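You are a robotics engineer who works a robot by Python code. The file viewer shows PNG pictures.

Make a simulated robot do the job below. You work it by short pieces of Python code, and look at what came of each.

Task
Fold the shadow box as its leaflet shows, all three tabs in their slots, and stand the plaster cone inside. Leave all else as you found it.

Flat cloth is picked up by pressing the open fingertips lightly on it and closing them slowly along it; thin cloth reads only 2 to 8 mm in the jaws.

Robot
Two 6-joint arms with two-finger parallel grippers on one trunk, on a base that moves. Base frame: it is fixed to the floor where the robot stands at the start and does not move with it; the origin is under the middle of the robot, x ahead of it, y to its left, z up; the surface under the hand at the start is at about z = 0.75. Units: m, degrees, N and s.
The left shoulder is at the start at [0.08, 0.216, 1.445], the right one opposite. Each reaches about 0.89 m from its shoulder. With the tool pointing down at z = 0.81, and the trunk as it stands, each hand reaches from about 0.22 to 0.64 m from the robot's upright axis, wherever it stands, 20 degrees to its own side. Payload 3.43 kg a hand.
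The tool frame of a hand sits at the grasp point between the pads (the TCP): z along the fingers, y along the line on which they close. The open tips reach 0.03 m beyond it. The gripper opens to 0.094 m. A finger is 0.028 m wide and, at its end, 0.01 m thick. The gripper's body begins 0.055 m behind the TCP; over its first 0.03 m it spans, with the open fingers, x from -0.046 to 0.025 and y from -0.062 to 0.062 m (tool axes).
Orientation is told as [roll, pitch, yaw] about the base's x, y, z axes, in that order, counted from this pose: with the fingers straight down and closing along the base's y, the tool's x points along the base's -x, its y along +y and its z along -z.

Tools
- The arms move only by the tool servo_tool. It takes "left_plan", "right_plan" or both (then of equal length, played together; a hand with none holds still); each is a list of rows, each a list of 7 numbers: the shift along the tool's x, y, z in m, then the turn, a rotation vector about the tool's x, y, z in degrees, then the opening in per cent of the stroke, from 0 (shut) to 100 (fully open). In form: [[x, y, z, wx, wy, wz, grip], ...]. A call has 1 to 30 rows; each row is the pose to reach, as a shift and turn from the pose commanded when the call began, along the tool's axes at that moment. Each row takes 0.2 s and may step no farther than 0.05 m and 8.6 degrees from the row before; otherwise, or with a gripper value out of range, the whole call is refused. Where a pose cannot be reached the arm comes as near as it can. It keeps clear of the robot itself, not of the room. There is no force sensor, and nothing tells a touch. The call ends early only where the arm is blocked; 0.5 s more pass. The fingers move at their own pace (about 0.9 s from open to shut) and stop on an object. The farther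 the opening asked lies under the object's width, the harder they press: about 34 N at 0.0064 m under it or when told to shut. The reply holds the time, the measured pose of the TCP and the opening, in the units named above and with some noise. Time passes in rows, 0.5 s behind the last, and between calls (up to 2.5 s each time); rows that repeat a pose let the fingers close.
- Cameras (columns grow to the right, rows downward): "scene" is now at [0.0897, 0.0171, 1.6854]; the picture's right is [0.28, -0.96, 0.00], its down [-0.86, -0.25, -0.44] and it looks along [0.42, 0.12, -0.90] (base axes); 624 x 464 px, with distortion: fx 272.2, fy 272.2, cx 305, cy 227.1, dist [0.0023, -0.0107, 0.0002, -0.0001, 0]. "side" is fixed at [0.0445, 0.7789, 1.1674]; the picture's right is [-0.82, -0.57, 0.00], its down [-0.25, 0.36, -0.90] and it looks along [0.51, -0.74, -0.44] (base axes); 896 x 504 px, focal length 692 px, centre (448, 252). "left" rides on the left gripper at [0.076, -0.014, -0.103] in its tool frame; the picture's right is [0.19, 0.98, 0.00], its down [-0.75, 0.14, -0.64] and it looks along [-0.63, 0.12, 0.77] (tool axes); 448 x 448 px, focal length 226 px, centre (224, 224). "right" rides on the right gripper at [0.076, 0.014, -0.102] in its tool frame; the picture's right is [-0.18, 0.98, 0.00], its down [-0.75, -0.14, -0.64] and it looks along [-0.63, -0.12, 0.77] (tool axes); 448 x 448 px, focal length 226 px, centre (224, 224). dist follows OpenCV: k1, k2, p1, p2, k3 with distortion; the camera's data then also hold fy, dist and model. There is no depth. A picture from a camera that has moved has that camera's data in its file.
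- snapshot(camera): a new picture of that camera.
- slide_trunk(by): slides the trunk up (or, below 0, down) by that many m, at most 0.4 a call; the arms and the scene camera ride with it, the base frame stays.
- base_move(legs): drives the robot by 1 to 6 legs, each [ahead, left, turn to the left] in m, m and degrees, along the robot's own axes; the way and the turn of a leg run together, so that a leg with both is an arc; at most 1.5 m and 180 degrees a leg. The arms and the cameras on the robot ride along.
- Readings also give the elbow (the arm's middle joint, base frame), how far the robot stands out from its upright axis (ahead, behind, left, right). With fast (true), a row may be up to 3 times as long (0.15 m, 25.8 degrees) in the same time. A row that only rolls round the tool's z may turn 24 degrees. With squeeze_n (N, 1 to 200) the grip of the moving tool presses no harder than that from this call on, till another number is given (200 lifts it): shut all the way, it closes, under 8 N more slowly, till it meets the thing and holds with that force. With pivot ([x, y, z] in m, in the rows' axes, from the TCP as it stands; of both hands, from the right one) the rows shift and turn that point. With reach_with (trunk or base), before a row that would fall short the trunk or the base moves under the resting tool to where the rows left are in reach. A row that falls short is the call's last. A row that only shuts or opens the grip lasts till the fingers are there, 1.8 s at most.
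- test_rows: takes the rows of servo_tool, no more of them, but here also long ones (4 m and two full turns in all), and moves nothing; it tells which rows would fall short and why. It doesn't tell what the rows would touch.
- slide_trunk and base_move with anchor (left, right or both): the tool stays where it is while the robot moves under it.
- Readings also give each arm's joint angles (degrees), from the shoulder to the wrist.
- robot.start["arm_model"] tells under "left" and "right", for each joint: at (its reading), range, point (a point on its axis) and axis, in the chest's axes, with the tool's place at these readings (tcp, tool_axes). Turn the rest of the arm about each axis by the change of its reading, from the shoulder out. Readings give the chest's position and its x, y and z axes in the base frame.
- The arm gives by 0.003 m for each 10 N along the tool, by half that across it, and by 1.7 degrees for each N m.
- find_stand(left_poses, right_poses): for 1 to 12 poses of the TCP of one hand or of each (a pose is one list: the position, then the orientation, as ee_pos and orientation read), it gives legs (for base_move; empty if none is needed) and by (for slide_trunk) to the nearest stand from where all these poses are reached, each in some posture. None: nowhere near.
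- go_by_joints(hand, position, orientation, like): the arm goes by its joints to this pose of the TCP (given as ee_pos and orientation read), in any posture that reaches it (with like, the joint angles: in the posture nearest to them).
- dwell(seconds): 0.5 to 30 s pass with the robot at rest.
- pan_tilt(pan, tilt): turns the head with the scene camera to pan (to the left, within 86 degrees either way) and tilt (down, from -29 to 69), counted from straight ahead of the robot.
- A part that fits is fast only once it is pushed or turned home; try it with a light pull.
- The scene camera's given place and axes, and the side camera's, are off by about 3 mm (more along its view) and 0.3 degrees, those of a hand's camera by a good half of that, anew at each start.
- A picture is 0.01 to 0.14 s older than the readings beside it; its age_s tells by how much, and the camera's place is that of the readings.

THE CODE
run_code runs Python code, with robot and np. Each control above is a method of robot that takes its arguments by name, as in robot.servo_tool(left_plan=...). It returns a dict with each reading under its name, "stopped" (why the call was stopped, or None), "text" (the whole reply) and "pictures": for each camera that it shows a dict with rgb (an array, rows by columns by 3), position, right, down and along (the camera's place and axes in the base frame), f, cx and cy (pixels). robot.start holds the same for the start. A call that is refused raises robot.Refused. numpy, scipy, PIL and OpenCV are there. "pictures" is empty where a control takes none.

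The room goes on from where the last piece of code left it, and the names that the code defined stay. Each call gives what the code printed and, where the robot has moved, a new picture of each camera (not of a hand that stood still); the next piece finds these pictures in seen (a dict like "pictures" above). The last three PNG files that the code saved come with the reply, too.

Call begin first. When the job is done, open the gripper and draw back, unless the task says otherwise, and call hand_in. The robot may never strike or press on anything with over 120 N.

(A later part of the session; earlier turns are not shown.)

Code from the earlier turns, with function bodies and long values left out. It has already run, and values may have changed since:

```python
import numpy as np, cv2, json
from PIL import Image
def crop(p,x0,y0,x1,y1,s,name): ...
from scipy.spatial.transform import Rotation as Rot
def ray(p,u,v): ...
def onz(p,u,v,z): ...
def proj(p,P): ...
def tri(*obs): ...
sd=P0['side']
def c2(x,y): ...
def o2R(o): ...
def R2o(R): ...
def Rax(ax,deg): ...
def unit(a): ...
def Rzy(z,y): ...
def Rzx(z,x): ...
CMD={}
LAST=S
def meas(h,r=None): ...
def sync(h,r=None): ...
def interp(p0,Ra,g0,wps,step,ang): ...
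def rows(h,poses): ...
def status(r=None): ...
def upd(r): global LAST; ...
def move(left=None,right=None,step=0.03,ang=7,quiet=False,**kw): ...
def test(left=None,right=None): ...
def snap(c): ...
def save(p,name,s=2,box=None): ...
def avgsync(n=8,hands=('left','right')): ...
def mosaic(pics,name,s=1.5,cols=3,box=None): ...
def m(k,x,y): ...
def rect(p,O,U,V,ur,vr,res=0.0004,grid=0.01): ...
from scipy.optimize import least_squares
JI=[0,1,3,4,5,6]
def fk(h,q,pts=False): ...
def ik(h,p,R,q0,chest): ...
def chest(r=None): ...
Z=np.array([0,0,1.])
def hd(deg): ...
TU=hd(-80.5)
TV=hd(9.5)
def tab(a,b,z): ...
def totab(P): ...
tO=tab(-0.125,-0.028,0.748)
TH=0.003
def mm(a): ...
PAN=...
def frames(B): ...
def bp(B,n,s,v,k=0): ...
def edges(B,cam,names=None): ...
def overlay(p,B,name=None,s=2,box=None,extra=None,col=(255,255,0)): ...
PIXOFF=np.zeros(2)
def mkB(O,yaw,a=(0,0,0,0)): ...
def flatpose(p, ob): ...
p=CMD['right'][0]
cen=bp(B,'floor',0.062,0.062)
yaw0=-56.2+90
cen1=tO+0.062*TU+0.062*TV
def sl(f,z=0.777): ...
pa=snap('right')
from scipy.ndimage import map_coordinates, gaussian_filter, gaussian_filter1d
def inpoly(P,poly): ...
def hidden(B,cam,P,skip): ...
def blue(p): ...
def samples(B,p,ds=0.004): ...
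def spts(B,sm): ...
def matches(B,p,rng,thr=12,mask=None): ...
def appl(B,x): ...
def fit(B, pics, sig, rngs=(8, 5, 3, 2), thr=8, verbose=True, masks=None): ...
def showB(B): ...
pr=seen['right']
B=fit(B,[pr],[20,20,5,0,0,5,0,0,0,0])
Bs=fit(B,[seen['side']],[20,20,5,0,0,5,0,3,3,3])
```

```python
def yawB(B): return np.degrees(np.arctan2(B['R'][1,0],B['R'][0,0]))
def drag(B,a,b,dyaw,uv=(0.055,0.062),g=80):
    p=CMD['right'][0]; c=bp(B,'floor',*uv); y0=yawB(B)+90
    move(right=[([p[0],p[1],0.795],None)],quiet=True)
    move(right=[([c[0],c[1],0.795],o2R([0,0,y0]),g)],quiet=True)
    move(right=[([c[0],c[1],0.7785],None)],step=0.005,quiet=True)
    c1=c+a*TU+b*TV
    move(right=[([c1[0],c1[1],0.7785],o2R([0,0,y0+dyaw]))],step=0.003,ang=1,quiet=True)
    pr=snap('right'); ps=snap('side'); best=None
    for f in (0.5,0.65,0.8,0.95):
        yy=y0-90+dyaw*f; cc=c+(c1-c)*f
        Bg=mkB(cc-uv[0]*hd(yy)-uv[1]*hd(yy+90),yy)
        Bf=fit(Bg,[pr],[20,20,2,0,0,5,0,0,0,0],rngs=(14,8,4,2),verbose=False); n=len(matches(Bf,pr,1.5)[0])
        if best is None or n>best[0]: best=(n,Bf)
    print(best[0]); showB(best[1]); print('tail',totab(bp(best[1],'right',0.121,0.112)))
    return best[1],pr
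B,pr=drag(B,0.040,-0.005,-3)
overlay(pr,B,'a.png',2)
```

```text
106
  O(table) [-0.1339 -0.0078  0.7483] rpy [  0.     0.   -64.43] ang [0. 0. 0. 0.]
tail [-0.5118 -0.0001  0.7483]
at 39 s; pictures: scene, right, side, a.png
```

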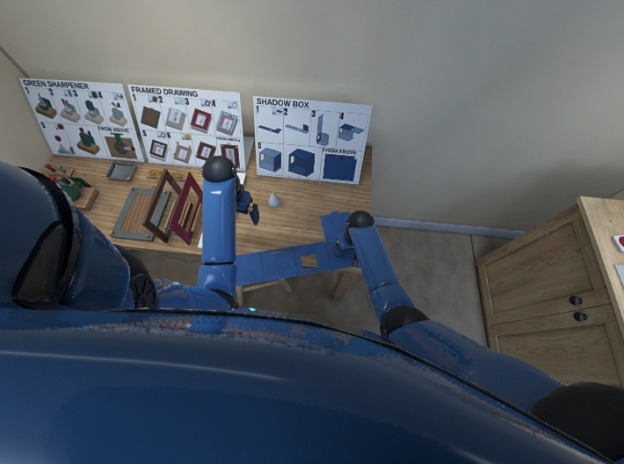

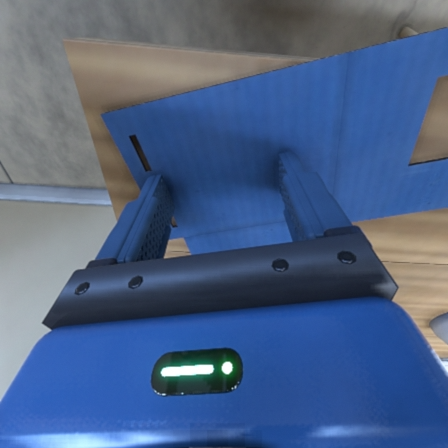

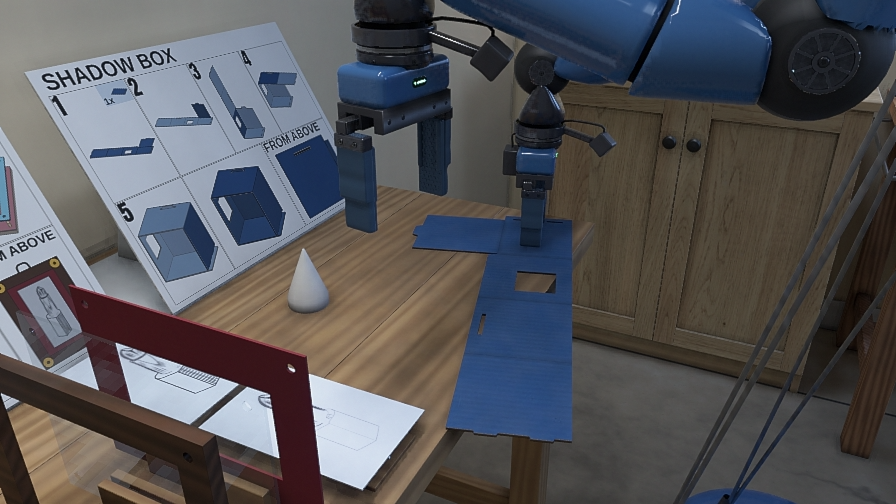

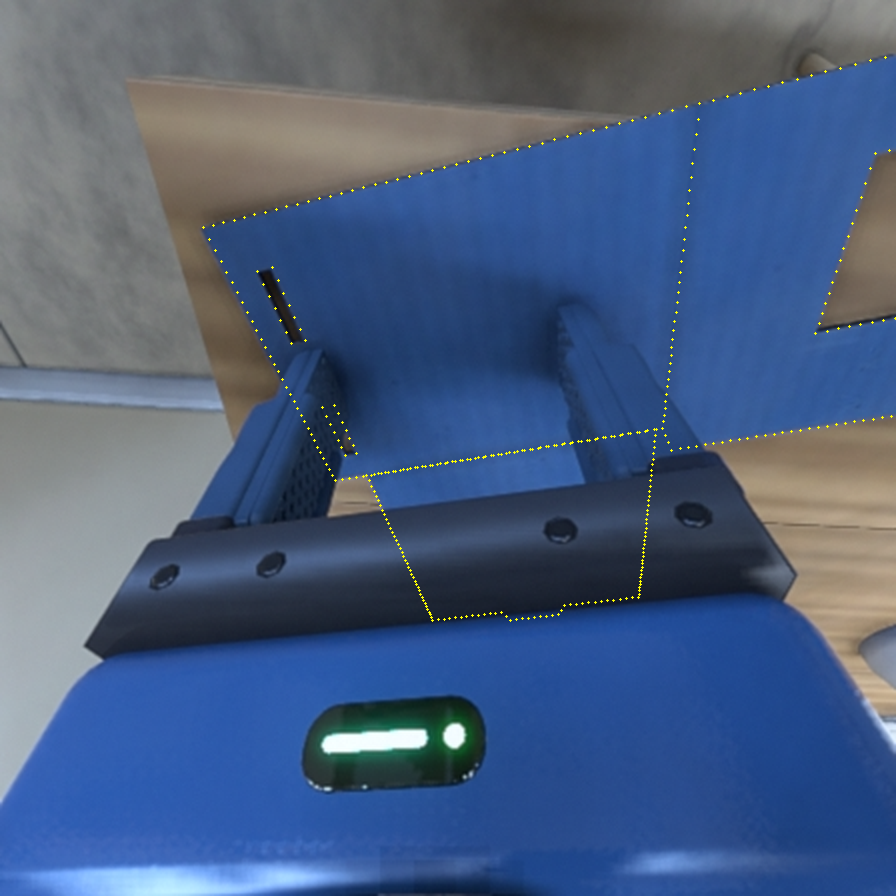

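```python
for it in range(4):
    c=totab(bp(B,'floor',0.055,0.062)); da=-0.065-c[0]; db=0.036-c[1]; dy=-80.5-yawB(B)
    print('need',round(da,4),round(db,4),round(dy,1))
    if abs(da)<0.006 and abs(db)<0.005 and abs(dy)<2.5: break
    k=min(1.4,0.033/np.hypot(da,db),13/abs(dy))
    B,pr=drag(B,da*k,db*k,dy*k)
overlay(pr,B,'a.png',2)
```

```text
need 0.0332 -0.031 -16.1
114
  O(table) [-0.1259 -0.0193  0.7483] rpy [  0.     0.   -70.58] ang [0. 0. 0. 0.]
tail [-0.5008  0.0289  0.7483]
need 0.0174 -0.0153 -9.9
114
  O(table) [-0.123  -0.0274  0.7497] rpy [  0.    0.  -75.8] ang [0. 0. 0. 0.]
tail [-0.4919  0.0547  0.7497]
need 0.0082 -0.0029 -4.7
115
  O(table) [-0.1184 -0.0281  0.7478] rpy [  0.     0.   -78.22] ang [0. 0. 0. 0.]
tail [-0.4836  0.0694  0.7478]
need 0.001 -0.0 -2.3
at 54 s; pictures: scene, right, side, a.png
```

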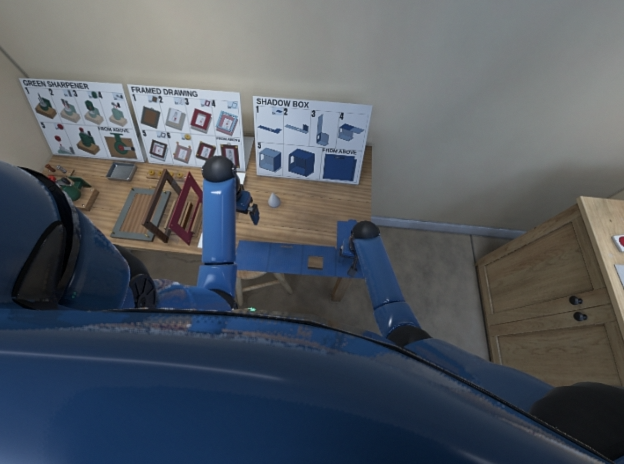

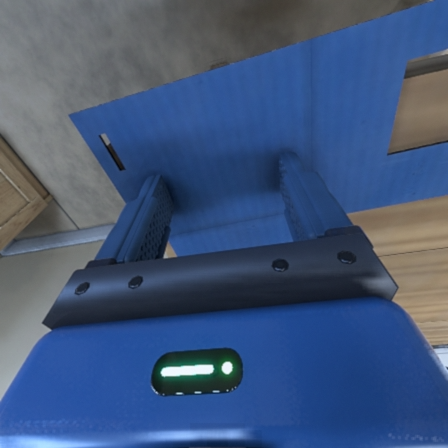

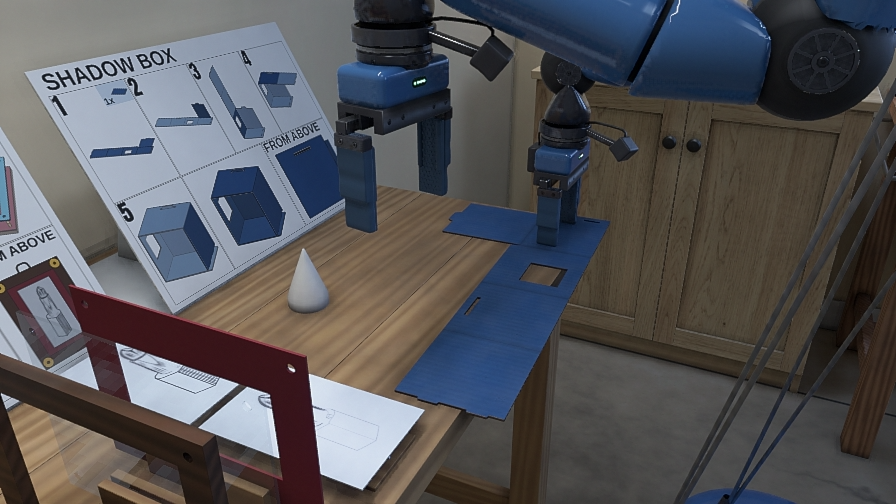

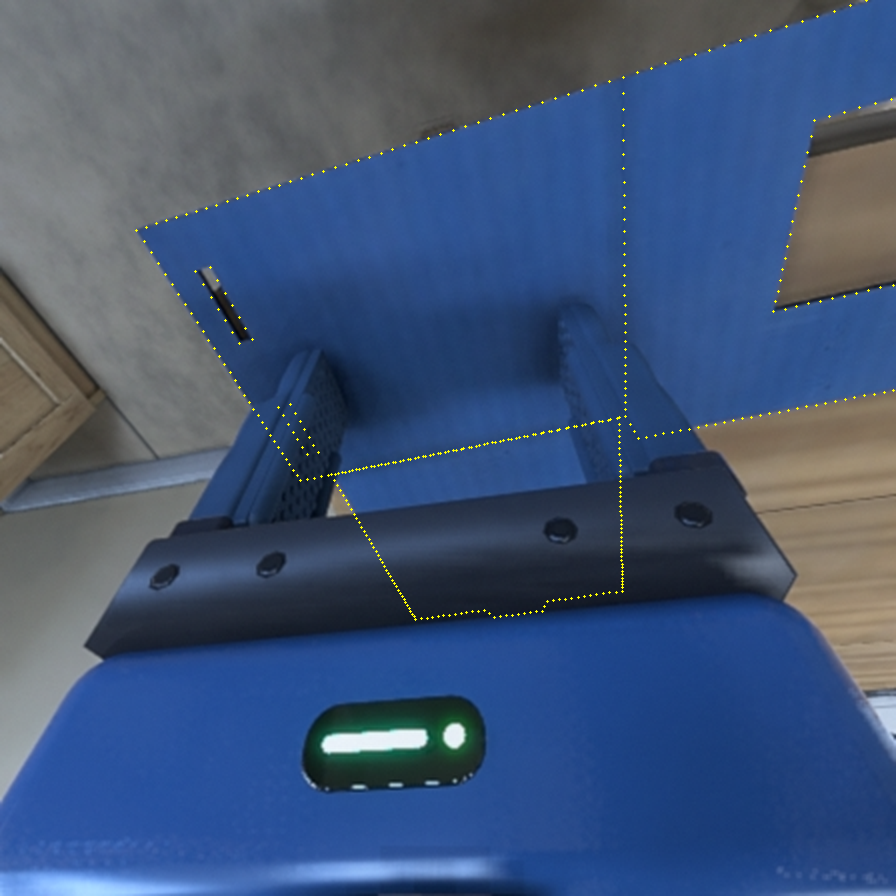

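```python
p=CMD['right'][0]
move(right=[([p[0],p[1],0.80],None)],step=0.01,quiet=True)
move(right=[([p[0]+0.02,p[1]-0.1,0.95],o2R([0,0,0]))],left=[([0.58,0.21,1.0],o2R([0,-40,9.5]),0)])
pl=snap('left')
La=np.array([0.6999,0.3962,0.75]);Lb=np.array([0.7678,-0.0227,0.75]);Lt=np.array([0.8462,0.4256,1.0152])
Image.fromarray(rect(pl,La,unit(Lb-La),unit(Lt-La),(-0.01,0.44),(-0.01,0.32),0.00033,0)).save('a.png')
ps=[]
for pan in (-86,86):
    robot.pan_tilt(pan=pan,tilt=45); ps.append(snap('scene'))
r=robot.pan_tilt(pan=0,tilt=55);upd(r)
mosaic(ps,'b.png',1.2,2)
print(onz(sd,860,455,0),onz(sd,800,390,0))
```

```text
left [0.5791 0.2114 1.0008] [ -0.1 -40.    9.7] gap 0.0001 err mm [-0.9  1.4  0.8] deg 0.2 q [-3.9, 3.4, 0.0, 106.6, -9.1, -70.9, 13.5]
right [ 0.4568 -0.1603  0.9516] [0.1 0.1 0. ] gap 0.0751 err mm [ 2.6 -0.9  1.6] deg 0.1 q [-8.3, 4.9, 0.0, 104.3, 0.1, -109.3, 8.4]
[-0.0366 -0.8247  0.    ] [ 0.1306 -1.0127  0.    ]
at 65 s; pictures: scene, right, left, side, a.png, b.png
```

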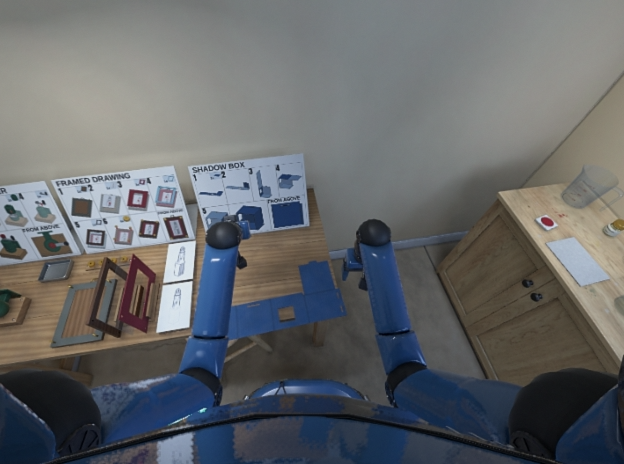

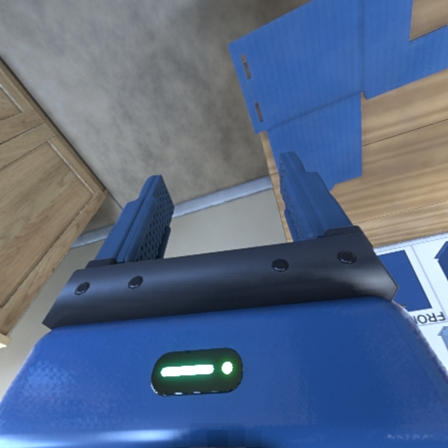

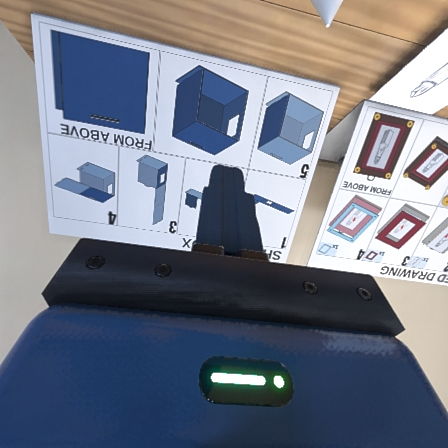

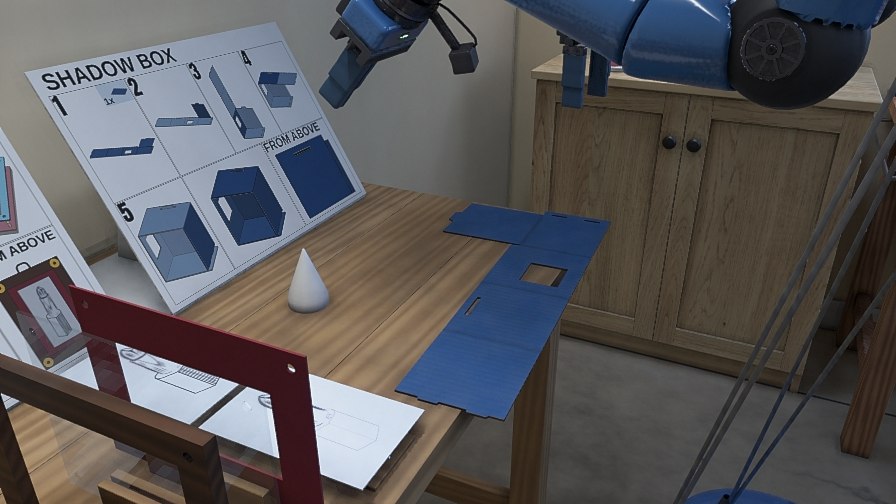

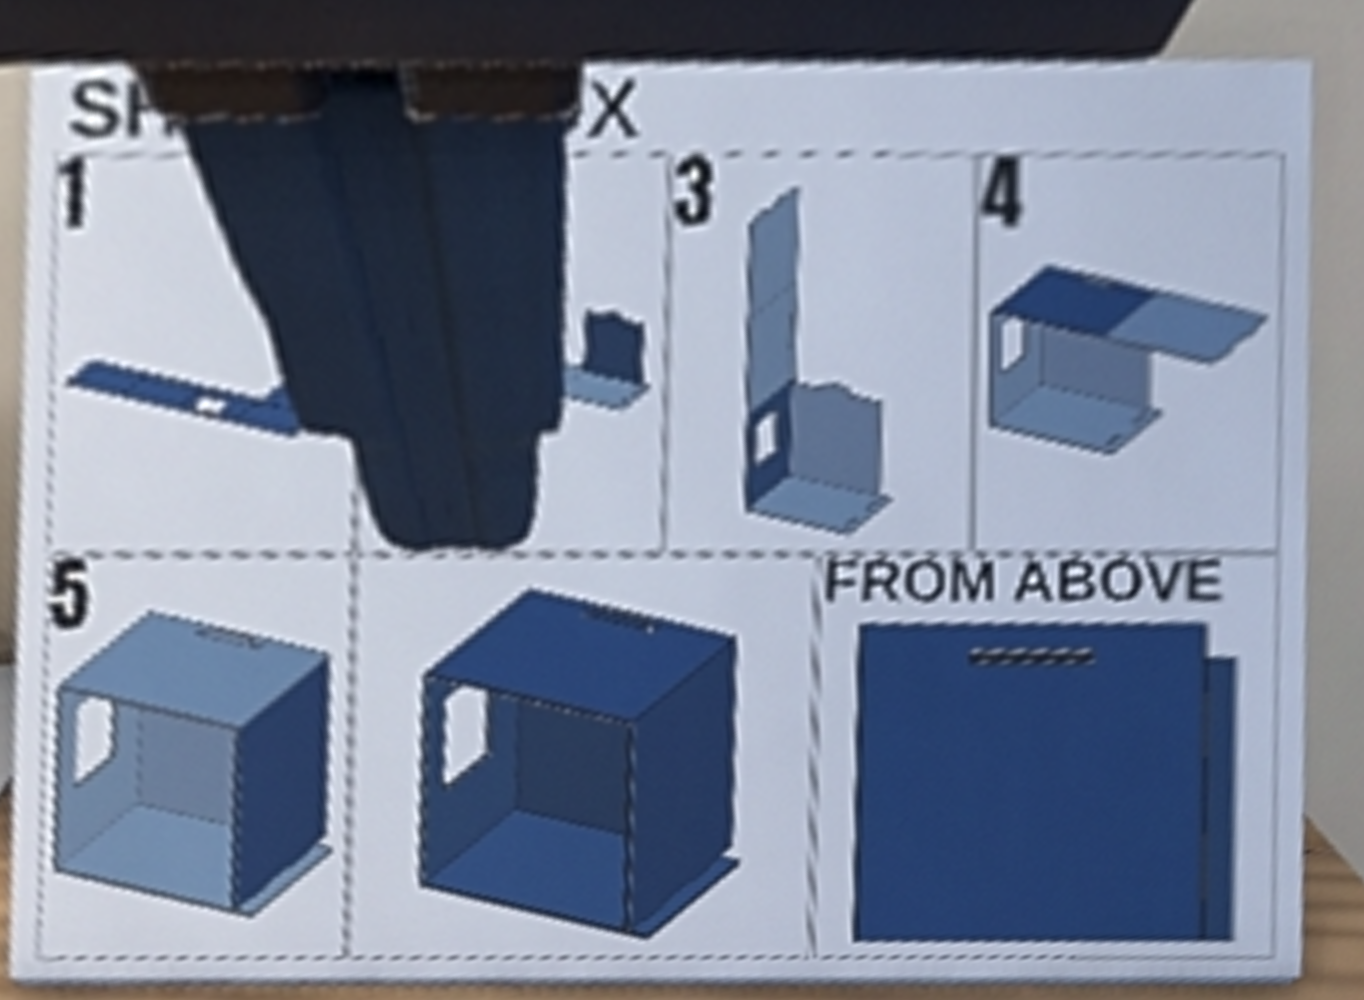

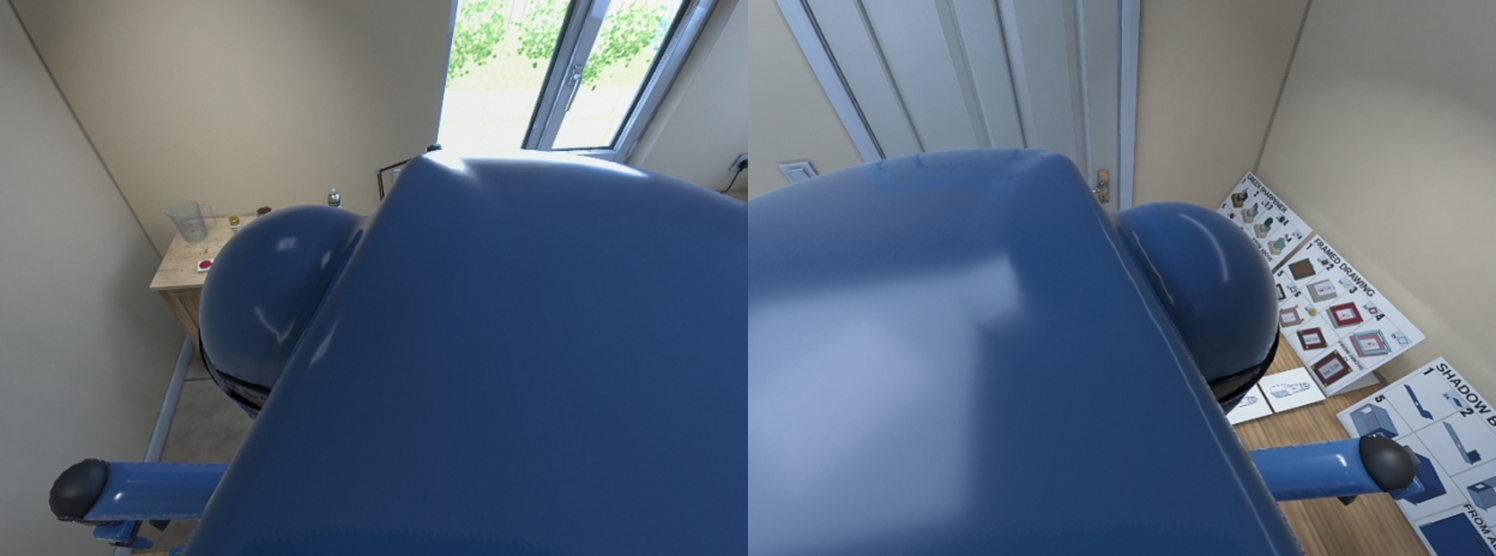

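```python
B=fit(B,[seen['right']],[20,20,5,0,0,5,0,0,0,0])
B['O'][2]=0.7512
def withA(B,a): return {'O':B['O'],'R':B['R'],'a':np.array(a,float)}
def pinch(B,n,s,v,head=0,sg=1,k=0):
    # tool z along +v turned by head towards +s ; tool y = sg*inner normal
    o,a,b,c=frames(B)[n]; z=np.cos(np.radians(head))*b+np.sin(np.radians(head))*a
    return o+s*a+v*b+k*c,Rzy(z,sg*c)
def chestat(x,y,hdg,z): return np.array([x,y,z]),Rax(Z,hdg)
def trace(h,poses,ch,q0=None):
    best=None
    for seed in ([q0] if q0 is not None else [[0,10,0,70,r,p,w] for r,p in ((0,30),(90,40),(-90,40),(0,-40),(90,-40),(-90,-40)) for w in (0,)]):
        q=np.array(seed,float);Q=[];E=[]
        for p,R in poses:
            q,e=ik(h,p,R,q,ch);Q.append(q);E.append(e)
        Q=np.array(Q);sc=max(E)*10+np.abs(Q[:,[4,6]]).max()/100
        if best is None or sc<best[0]: best=(sc,Q,E)
    return best[1],best[2]
def showtr(name,h,poses,ch,q0=None):
    Q,E=trace(h,poses,ch,q0); print(name,'err',round(max(E),1)); print(np.round(Q[:,JI]).astype(int).tolist())
u_,v_,w_=B['R'].T
print('right cam dir',pinch(B,'floor',0.1,0,-30,1)[1][:,0]@u_,'left cam dir',pinch(B,'roof',0.05,0,0,-1)[1][:,0]@u_)
Bl=dict(B);Bl['O']=B['O']+0.08*Z
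for dist,lat,zc in ((0.55,0.04,1.25),(0.60,0.0,1.2),(0.50,0.0,1.3)):
    c=B['O']+lat*u_-dist*v_; ch=chestat(c[0],c[1],11,zc); print('== stand',ch[0])
    showtr('R floor','right',[pinch(B,'floor',0.105,-0.005,-30,1),pinch(Bl,'floor',0.105,-0.005,-30,1)],ch)
    showtr('L roof','left',[pinch(withA(B,[90,a1,a2,0]),'roof',0.05,-0.008,0,-1) for a1,a2 in ((0,0),(30,0),(60,0),(90,0),(90,30),(90,60),(90,90))],ch)
    showtr('L back','left',[pinch(withA(Bl,[b,0,0,0]),'back',0.09,-0.008,0,1) for b in (0,30,60,90,120)],ch)
    showtr('R right','right',[pinch(withA(B,[90,90,90,a]),'right',0.07,-0.008,0,1) for a in (0,30,60,90)],ch)
print(pinch(withA(Bl,[90,0,0,0]),'back',0.09,-0.008,0,1)[1][:,0],pinch(withA(B,[90,90,90,90]),'right',0.07,-0.008,0,1)[1][:,0])
```

```text
fit dx [-1.16 -2.18  0.52  0.    0.   -0.19  0.    0.    0.    0.  ] sd [0.09 0.13 0.28 0.   0.   0.05 0.   0.   0.   0.  ] med 0.23 {'floor': 70, 'back': 66, 'left': 39}
  O(table) [-0.1167 -0.0294  0.7483] rpy [  0.     0.   -78.41] ang [0. 0. 0. 0.]
right cam dir -0.8660254037844386 left cam dir 1.0
== stand [-0.169  -0.1655  1.25  ]
R floor err 0.0
[[-10, -5, 77, 130, -27, -43], [-10, -9, 96, 99, -21, -9]]
L roof err 19.2
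[[0, -11, 83, 3, 19, 87], [-6, -15, 102, 63, 7, -3], [-19, -14, 112, 112, 21, -84], [-34, -7, 110, 108, 36, -112], [-37, -5, 107, 105, 40, -139], [-40, -3, 102, 100, 41, -163], [-40, -2, 92, 83, 41, -172]]
L back err 67.9
[[4, 52, 12, -93, 79, -26], [4, 54, 12, -92, 84, -53], [4, 55, 12, -92, 91, -82], [4, 39, 45, -90, 94, -96], [5, 29, 60, -90, 94, -121]]
R right err 0.0
[[-15, -14, 107, -77, -15, -13], [-17, -13, 100, -100, -17, 40], [-22, -11, 94, -108, -23, 79], [-28, -8, 89, -106, -29, 108]]
== stand [-0.2261 -0.1363  1.2   ]
R floor err 0.0
[[-2, -1, 82, 106, -30, -18], [-2, -3, 98, 80, -29, 12]]
L roof err 34.1
[[-8, -6, 87, 44, 12, 47], [-12, -7, 104, 118, 14, -59], [-22, -3, 111, 126, 29, -99], [-35, 4, 107, 117, 40, -124], [-38, 6, 103, 113, 42, -150], [-40, 8, 98, 106, 43, -172], [-40, 8, 85, 81, 40, -172]]
L back err 80.5
[[0, 57, 12, -92, 73, -21], [0, 59, 12, -91, 78, -48], [0, 60, 12, -91, 84, -77], [0, 53, 28, -90, 90, -100], [0, 39, 53, -90, 90, -119]]
R right err 0.0
[[-5, -7, 110, -21, -14, -70], [-7, -7, 104, -45, -9, -15], [-12, -6, 98, -80, -11, 49], [-18, -5, 95, -89, -17, 89]]
== stand [-0.1281 -0.1163  1.3   ]
R floor err 0.0
[[-3, -9, 70, 132, -39, -50], [-3, -15, 92, 114, -31, -27]]
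L roof err 2.6
[[-12, -14, 74, 24, 32, 69], [-18, -19, 96, 55, 22, 7], [-32, -18, 106, 88, 32, -57], [-46, -9, 103, 94, 46, -95], [-49, -6, 99, 92, 50, -124], [-51, -4, 93, 90, 52, -149], [-52, -2, 87, 85, 52, -172]]
L back err 58.8
[[0, 47, 12, 89, -78, 149], [0, 49, 12, 89, -83, 121], [0, 49, 12, 90, -90, 92], [0, 29, 53, 90, -90, 82], [0, 20, 65, 90, -90, 55]]
R right err 0.0
[[-8, -22, 104, 44, 10, -134], [-10, -20, 96, 36, 17, -95], [-17, -17, 89, 44, 24, -71], [-25, -15, 86, 55, 31, -50]]
[0. 0. 1.] [ 0. -0. -1.]
at 65 s; pictures: none, as the robot has not moved
```

```python
move(left=[([0.50,0.26,1.03],o2R([0,-30,0]),60)],right=[([0.47,-0.22,1.0],o2R([0,-30,0]),50)])
r=robot.base_move(legs=[[-0.135,-0.12,0],[0,0,11]]);upd(r);print(r['text'])
r=robot.slide_trunk(by=-0.14);upd(r);print(r['text'])
sync('left');sync('right')
r=robot.pan_tilt(pan=0,tilt=55);upd(r)
```

```text
left [0.4986 0.2617 1.0308] [  0.  -30.2  -0.2] gap 0.0563 err mm [-1.4  1.7  0.8] deg 0.3 q [8.2, -1.8, 0.0, 121.8, 4.2, -90.2, -7.2]
right [ 0.4713 -0.2207  1.0002] [  0.2 -29.8   0.1] gap 0.047 err mm [ 1.3 -0.7  0.2] deg 0.3 q [1.1, -8.1, 0.0, 122.5, 0.7, -84.6, -1.2]
clock: 69.0
left_ee_pos: [0.3012, 0.2363, 1.03]
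left_orientation: [0.0, -30.2, 11.2]
left_finger_gap: 0.0563
left_joint angles: [8.2, -1.7, 0.0, 121.8, 4.2, -90.1, -7.2]
left_elbow: [-0.0747, 0.116, 1.08]
right_ee_pos: [0.3701, -0.2418, 0.9996]
right_orientation: [0.1, -29.7, 11.3]
right_finger_gap: 0.047
right_joint angles: [1.0, -8.0, 0.0, 122.4, 0.6, -84.7, -1.1]
right_elbow: [-0.0277, -0.3154, 1.0801]
trunk travel left (down, up): [-0.776, 0.064]
robot x, y, heading: [-0.1383, -0.1184, 11.3]
stands out: [0.527, 0.392, 0.377, 0.378]
chest position: [-0.1364, -0.1181, 1.4446]
chest axes: [[0.9808, 0.195, -0.0002], [-0.195, 0.9808, -0.0003], [0.0001, 0.0003, 1.0]]
head pan, tilt: [0.1, 54.9]
clock: 71.3
left_ee_pos: [0.3017, 0.2344, 0.8912]
left_orientation: [0.0, -30.2, 11.1]
left_finger_gap: 0.0563
left_joint angles: [8.2, -1.8, 0.0, 121.6, 4.1, -89.9, -7.2]
left_elbow: [-0.0774, 0.1177, 0.9436]
right_ee_pos: [0.3708, -0.2425, 0.8603]
right_orientation: [0.0, -29.7, 11.5]
right_finger_gap: 0.047
right_joint angles: [1.0, -8.1, 0.0, 122.3, 0.6, -84.4, -1.1]
right_elbow: [-0.0316, -0.3185, 0.9427]
trunk travel left (down, up): [-0.636, 0.204]
robot x, y, heading: [-0.1382, -0.1184, 11.3]
stands out: [0.526, 0.392, 0.377, 0.378]
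chest position: [-0.1367, -0.1189, 1.3064]
chest axes: [[0.9808, 0.1949, 0.0001], [-0.1949, 0.9808, 0.0], [-0.0001, 0.0, 1.0]]
head pan, tilt: [0.1, 54.9]
at 72 s; pictures: scene, right, left, side
```

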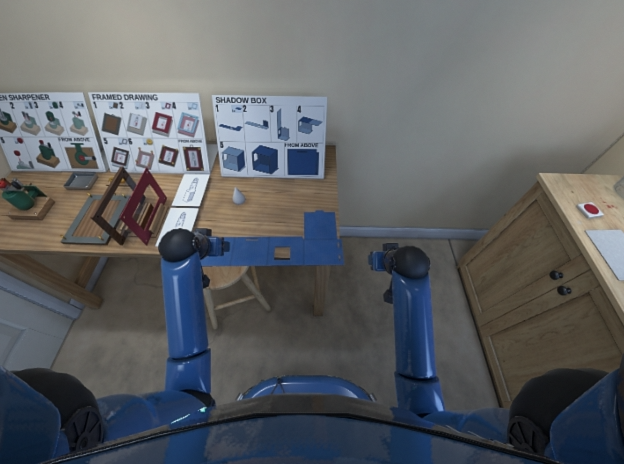

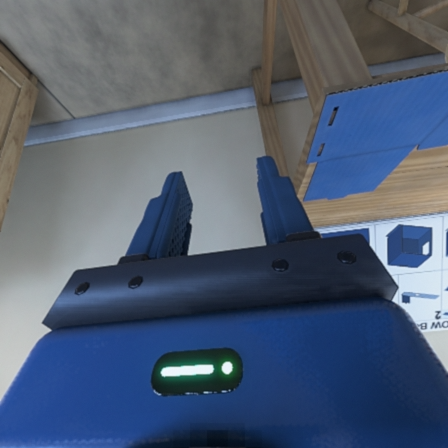

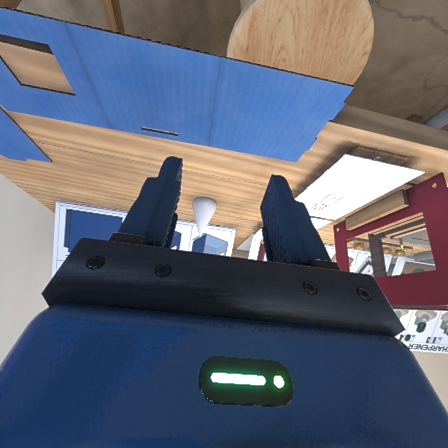

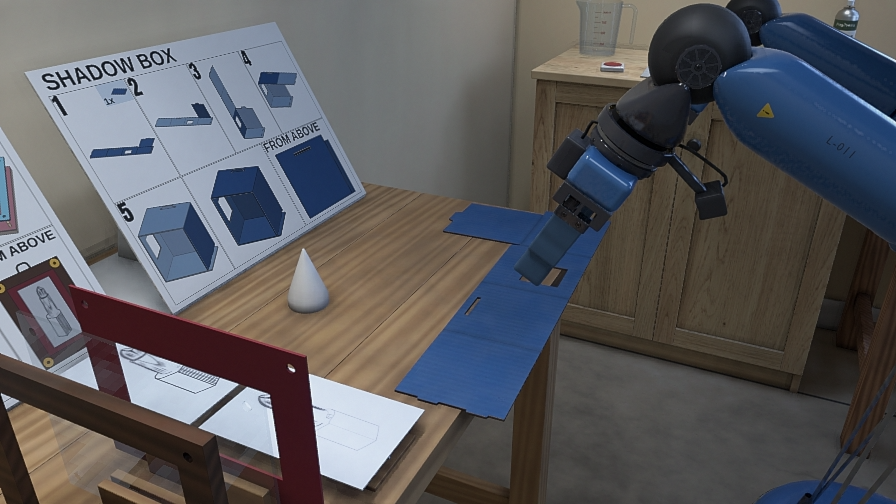

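```python
def sim(h,wps,q0=None,start=None,every=3,step=0.03,ang=7):
    st=start or CMD[h]
    ps=[(p,R) for p,R,g in interp(st[0],st[1],0,wps,step,ang)]
    Q,E=trace(h,ps,chest(),q0 if q0 is not None else LAST[h+'_joint angles'])
    print(h,'err',round(max(E),1),'max step',np.abs(np.diff(Q,axis=0)).max().round(1) if len(Q)>1 else 0,np.round(Q[::-every][::-1][:,JI]).astype(int).tolist())
    return Q[-1]
PF=pinch(B,'floor',0.098,-0.016,-25,-1)
pre=(PF[0]-0.06*PF[1][:,2],PF[1])
mid=(pre[0]+0.03*Z+0.04*u_,pre[1])
q=sim('right',[mid,pre,PF])
def about(pose,c,ax,deg,shift=0):
    Q=Rax(ax,deg); return (c+Q@(pose[0]-c)+shift,Q@pose[1])
cr=bp(B,'floor',0.06,0.1)
q2=sim('right',[about(PF,cr,u_,-d,0.015*Z*np.sin(np.radians(d))) for d in range(10,121,10)],q0=q,start=PF,every=2)
test(right=[mid,pre,PF])
```

```text
right err 0.0 max step 83.5 [[-4, -16, 122, -7, -64, -11], [-7, -22, 118, -13, -42, -20], [-7, -26, 111, -17, -19, -32], [-3, -26, 102, -72, 6, 7], [5, -23, 91, -54, 28, -31], [4, -19, 80, -49, 40, -49], [-8, -10, 70, -31, 34, -64]]
right err 37.4 max step 31.5 [[-8, -14, 85, -61, 20, -29], [-8, -15, 96, -118, 20, 32], [-7, -13, 103, -144, 34, 63], [-7, -9, 108, -153, 50, 76], [-6, -2, 108, -156, 66, 84], [-5, 5, 105, -157, 79, 90], [-5, 13, 99, -157, 90, 95], [-4, 22, 89, -155, 98, 98], [-4, 31, 76, -154, 103, 100], [-4, 41, 57, -154, 105, 101], [-3, 62, 12, -154, 93, 94], [-3, 62, 12, -153, 94, 98]]
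right hand would fall short: row 1, 2, 3 (row 1: the arm can't take that pose from this posture; short by 0.036 m and 41.0 degrees; another posture of the arm reaches the last pose; with reach_with the robot looks for a place from which the rows are in reach)
at 72 s; pictures: scene, side
```

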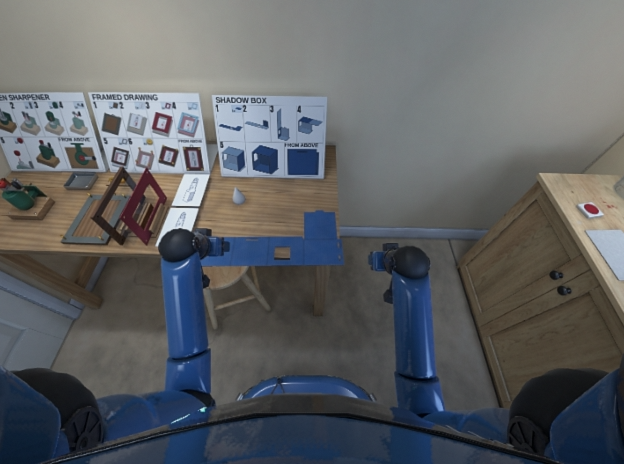

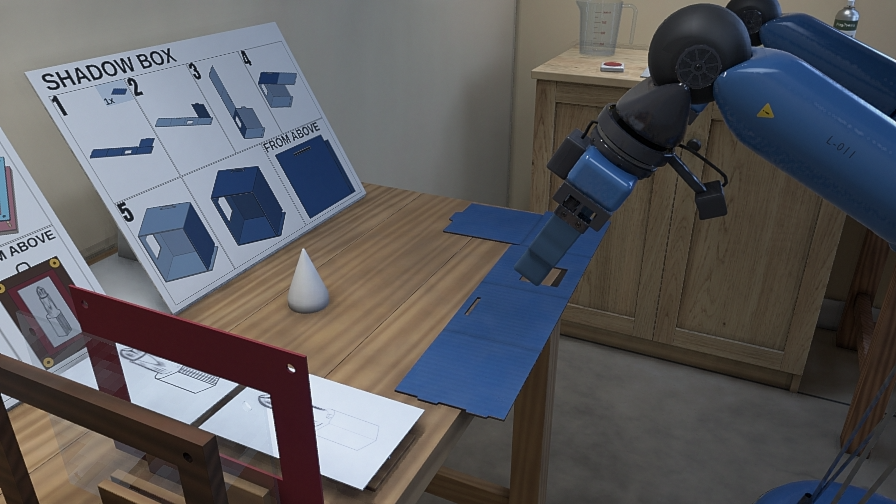

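```python
PF=pinch(B,'floor',0.103,-0.014,-30,-1)
pre=(PF[0]-0.06*PF[1][:,2],PF[1])
wps=[about(pre,pre[0],u_,-60,0.12*Z+0.06*v_+0.05*u_),about(pre,pre[0],u_,-30,0.06*Z+0.02*u_+0.02*v_),pre]
q=sim('right',wps+[PF],every=2)
q2=sim('right',[about(PF,cr,u_,-d,0.015*Z*np.sin(np.radians(d))) for d in range(10,101,10)],q0=q,start=PF,every=2)
test(right=wps+[PF])
```

```text
right err 71.3 max step 15.8 [[2, -9, 122, 5, -81, -16], [4, -9, 122, 11, -78, -31], [6, -9, 120, 17, -78, -46], [8, -7, 119, 23, -79, -62], [10, -6, 117, 28, -81, -76], [11, -3, 115, 32, -84, -90], [11, -1, 112, 35, -88, -103], [11, -9, 113, 39, -72, -115], [10, -16, 109, 49, -55, -131], [9, -20, 102, 68, -42, -156], [6, -21, 97, 81, -35, -172], [-1, -22, 97, 79, -26, -172], [-7, -14, 90, 80, -20, -172]]
right err 45.5 max step 16.7 [[-4, -14, 91, 82, -25, -172], [-3, -14, 94, 72, -29, -158], [-3, -12, 101, 48, -39, -129], [-3, -8, 105, 36, -53, -112], [-2, -2, 106, 31, -67, -102], [-2, 6, 103, 30, -79, -94], [-2, 13, 97, 29, -90, -88], [-2, 22, 88, 30, -97, -84], [-2, 30, 75, 31, -102, -81], [-2, 40, 57, 31, -104, -80]]
right hand would fall short: row 3, 4 (row 3: joint 6 at its end (1 is at the shoulder); short by 0.04 m and 20.0 degrees; another posture of the arm reaches the last pose; with reach_with the robot looks for a place from which the rows are in reach)
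at 72 s; pictures: scene, side
```

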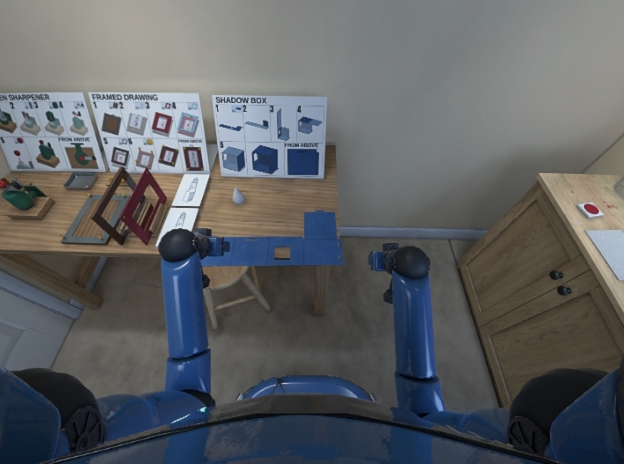

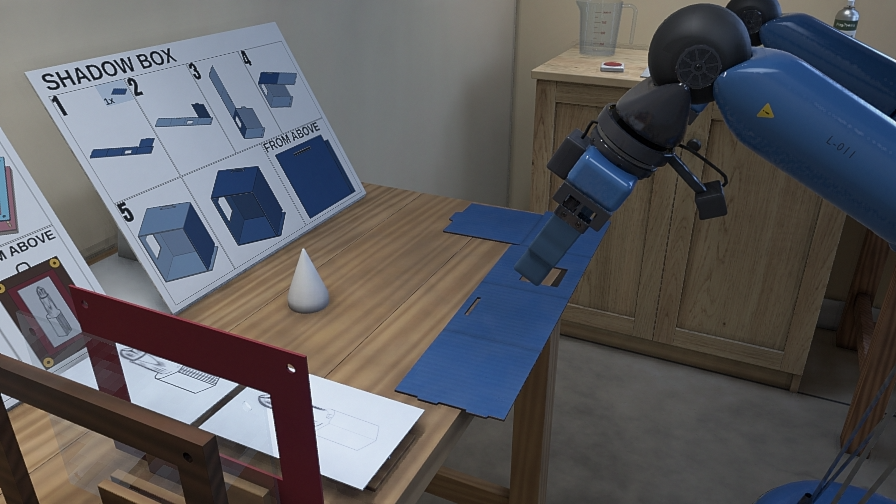

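```python
def gobj(h,pose,like,do=True):
    q,e=ik(h,*pose,like,chest()); q0=np.array(LAST[h+'_joint angles']); cp,cR=chest()
    print('target q',np.round(q),'err',round(e,1))
    for f in np.linspace(0,1,7):
        a,b=fk(h,q0+(q-q0)*f); print('  tip(table)',totab(cp+cR@(a+0.03*b[:,2])))
    if do:
        r=robot.go_by_joints(hand=h,position=list(map(float,pose[0])),orientation=list(map(float,R2o(pose[1]))),like=list(map(float,q)));upd(r)
        CMD[h]=(np.array(pose[0]),pose[1]); print(r['stopped']); status()
    return q
far=(pre[0]+0.06*u_+0.05*Z-0.01*v_,pre[1])
q=gobj('right',far,[5,-22,0,90,-50,30,-35],do=False)
q=sim('right',[pre,PF],q0=q,start=far,every=1)
q2=sim('right',[about(PF,cr,u_,-d,0.015*Z*np.sin(np.radians(d))) for d in range(10,101,10)],q0=q,start=PF,every=2)
```

```text
target q [ 24. -20.   0.  88. -75.  57. -26.] err 0.0
  tip(table) [ 0.1083 -0.0446  0.8343]
  tip(table) [0.1825 0.0004 0.8376]
  tip(table) [0.2321 0.0229 0.8572]
  tip(table) [0.24   0.0298 0.8757]
  tip(table) [0.2053 0.0218 0.875 ]
  tip(table) [ 0.1402 -0.009   0.8474]
  tip(table) [ 0.063  -0.0729  0.8012]
right err 0.0 max step 8.2 [[18, -19, 84, -69, 53, -32], [11, -18, 80, -62, 49, -39], [5, -16, 75, -54, 46, -46], [1, -12, 72, -50, 42, -49], [-3, -9, 68, -46, 40, -52]]
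right err 0.0 max step 21.0 [[-3, -13, 83, -72, 29, -20], [-3, -14, 94, -108, 29, 22], [-3, -12, 101, -132, 39, 51], [-3, -8, 105, -144, 53, 68], [-2, -2, 106, -148, 67, 78], [-2, 6, 103, -150, 79, 86], [-2, 13, 97, -151, 90, 91], [-2, 22, 88, -150, 97, 96], [-2, 30, 75, -149, 102, 99], [-1, 40, 57, -149, 104, 100]]
at 72 s; pictures: none, as the robot has not moved
```

```python
gobj('right',far,[24,-20,0,88,-75,57,-26])
move(right=[(pre[0],pre[1],35)],step=0.02)
move(right=[(PF[0]-0.03*PF[1][:,2],PF[1],35)],step=0.01)
pr=snap('right'); overlay(pr,B,'a.png',2.5)
ps=snap('side'); overlay(ps,B,'b.png',4,(430,130,760,330))
```

```text
target q [ 24. -20.   0.  88. -75.  57. -26.] err 0.0
  tip(table) [ 0.1083 -0.0446  0.8343]
  tip(table) [0.1825 0.0004 0.8376]
  tip(table) [0.2321 0.0229 0.8572]
  tip(table) [0.24   0.0298 0.8757]
  tip(table) [0.2053 0.0218 0.875 ]
  tip(table) [ 0.1402 -0.009   0.8474]
  tip(table) [ 0.063  -0.0729  0.8012]
None
left [0.3023 0.2355 0.8907] [  0.  -30.2  11.1] gap 0.0563 err mm [ 0.6  1.1 -0.5] deg 0.0 q [8.2, -1.9, 0.0, 121.6, 4.1, -89.8, -7.2]
right [ 0.3258 -0.2203  0.8006] [-89.9  -0.1 131.4] gap 0.047 err mm [-0.3 -0.2 -0.6] deg 0.2 q [23.8, -19.9, 0.0, 88.2, -75.1, 56.9, -26.1]
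left [0.3024 0.2355 0.8907] [  0.  -30.2  11.1] gap 0.0563 err mm [ 0.7  1.1 -0.5] deg 0.0 q [8.2, -1.8, 0.0, 121.6, 4.1, -89.8, -7.2]
right [ 0.3258 -0.1594  0.749 ] [-90.   -0.1 131.4] gap 0.0331 err mm [ 2.  -0.1 -2.2] deg 0.2 q [5.3, -15.9, 0.0, 74.3, -53.8, 46.1, -46.6]
left [0.3024 0.2355 0.8906] [  0.  -30.2  11.1] gap 0.0563 err mm [ 0.7  1.1 -0.6] deg 0.0 q [8.2, -1.9, 0.0, 121.6, 4.1, -89.8, -7.2]
right [ 0.346  -0.1398  0.7504] [-90.   -0.1 131.4] gap 0.0331 err mm [-0.3 -0.4 -0.8] deg 0.2 q [0.5, -12.5, 0.0, 71.9, -49.5, 42.3, -49.1]
at 79 s; pictures: scene, right, side, a.png, b.png
```

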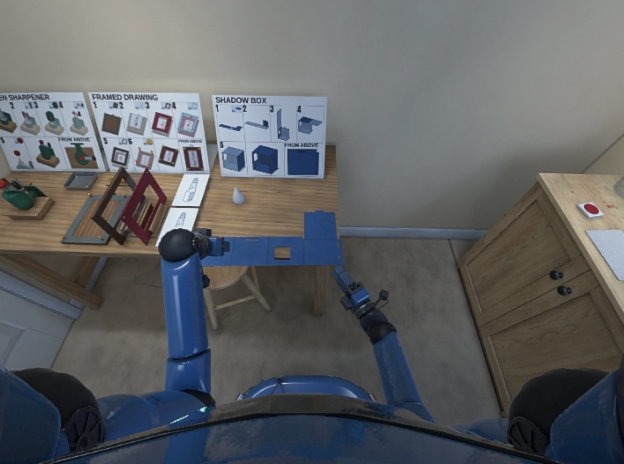

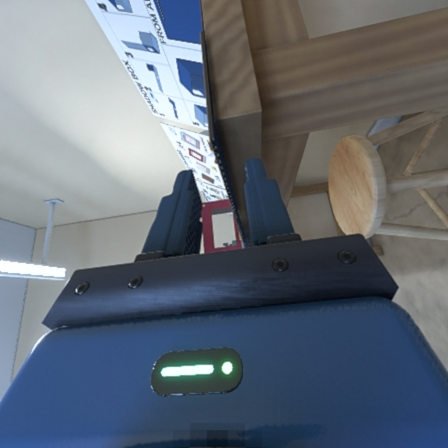

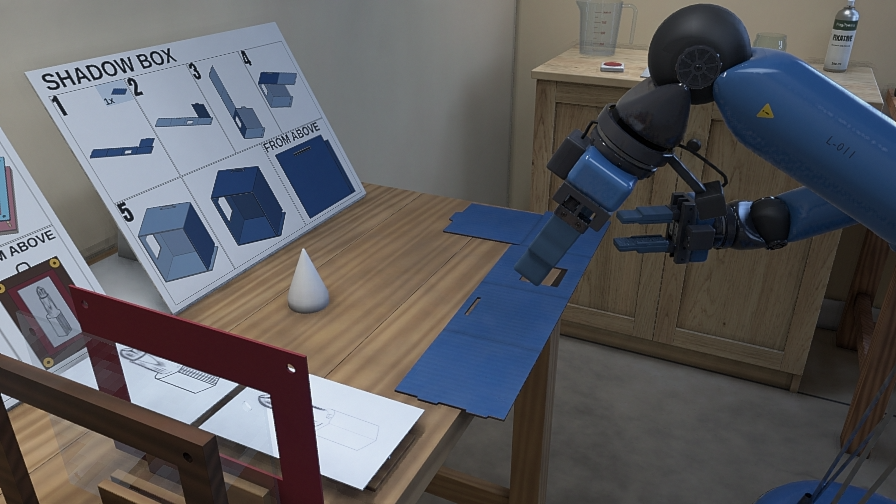

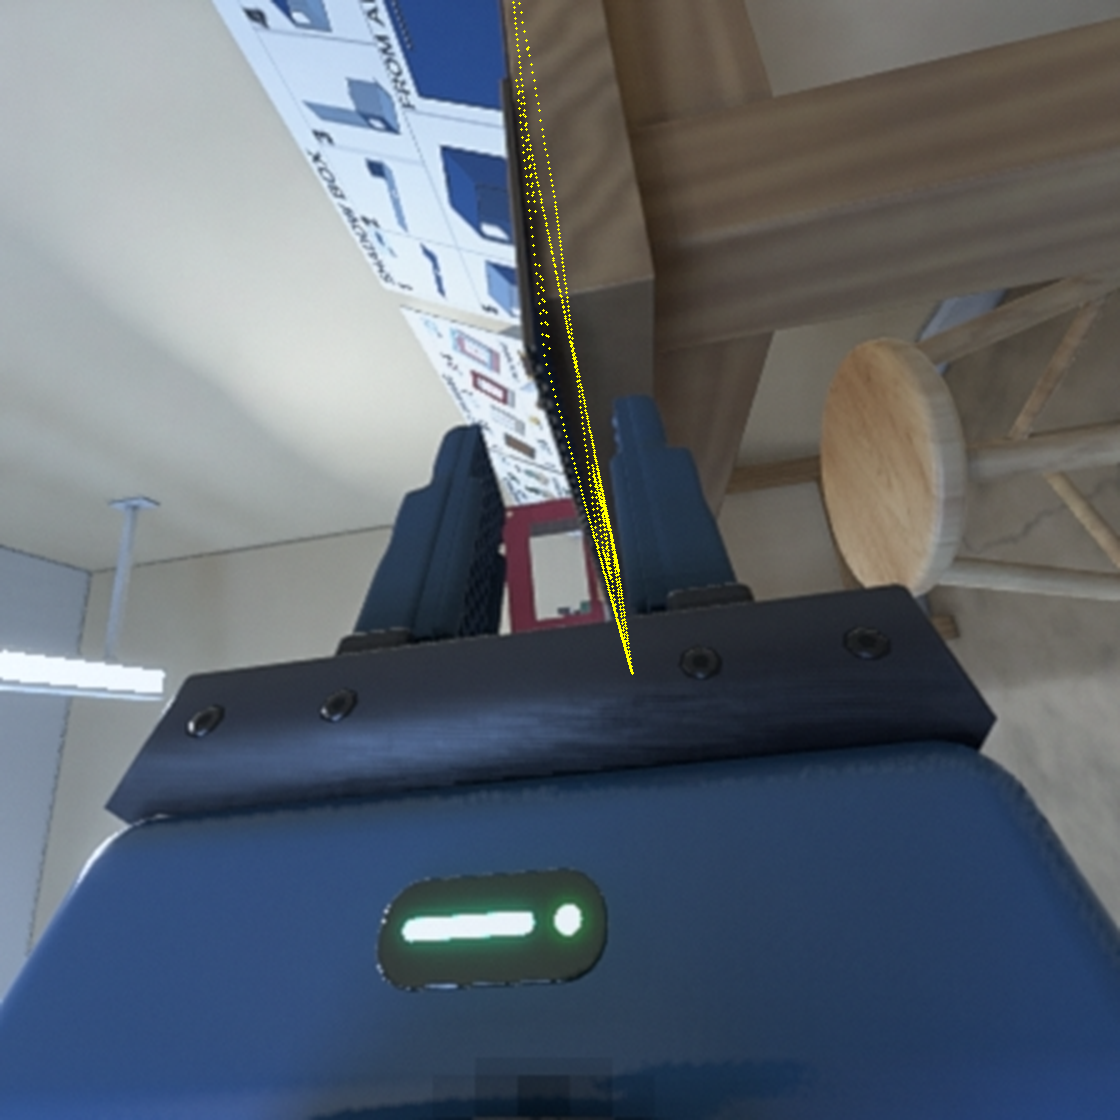

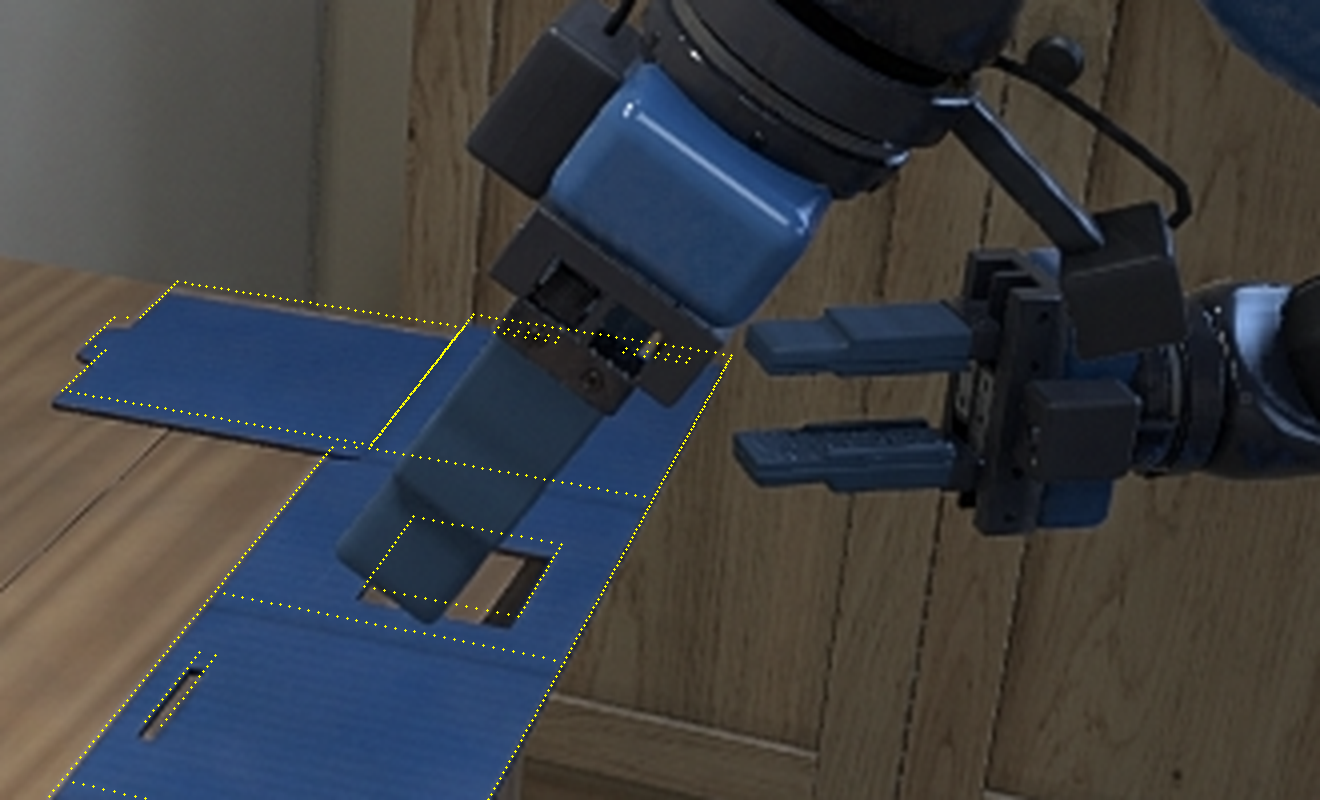

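```python
def tips(h,r=None):
    p,R=meas(h,r); g=(r or LAST)[h+'_finger_gap']/2
    return np.array([p+R@np.array([x,sy*y,z]) for sy in (-1,1) for x,y,z in ((0.014,g,0.03),(-0.014,g,0.03),(0.014,g+0.01,0.03),(0.014,g,0.0),(0.014,g,-0.03))])
ex=np.vstack([tips('right'),[bp(B,'floor',0.1313,0,k) for k in (-0.0015,0.0015)],[bp(B,'floor',0.1313,0.1,k) for k in (-0.0015,0.0015)]])
overlay(pr,None,'a.png',6,(140,20,310,260),extra=ex)
print(totab(tips('right')[0]),totab(tips('right')[5]))
```

```text
[-0.0009 -0.0325  0.7669] [-0.0009 -0.0325  0.7338]
at 79 s; pictures: a.png
```

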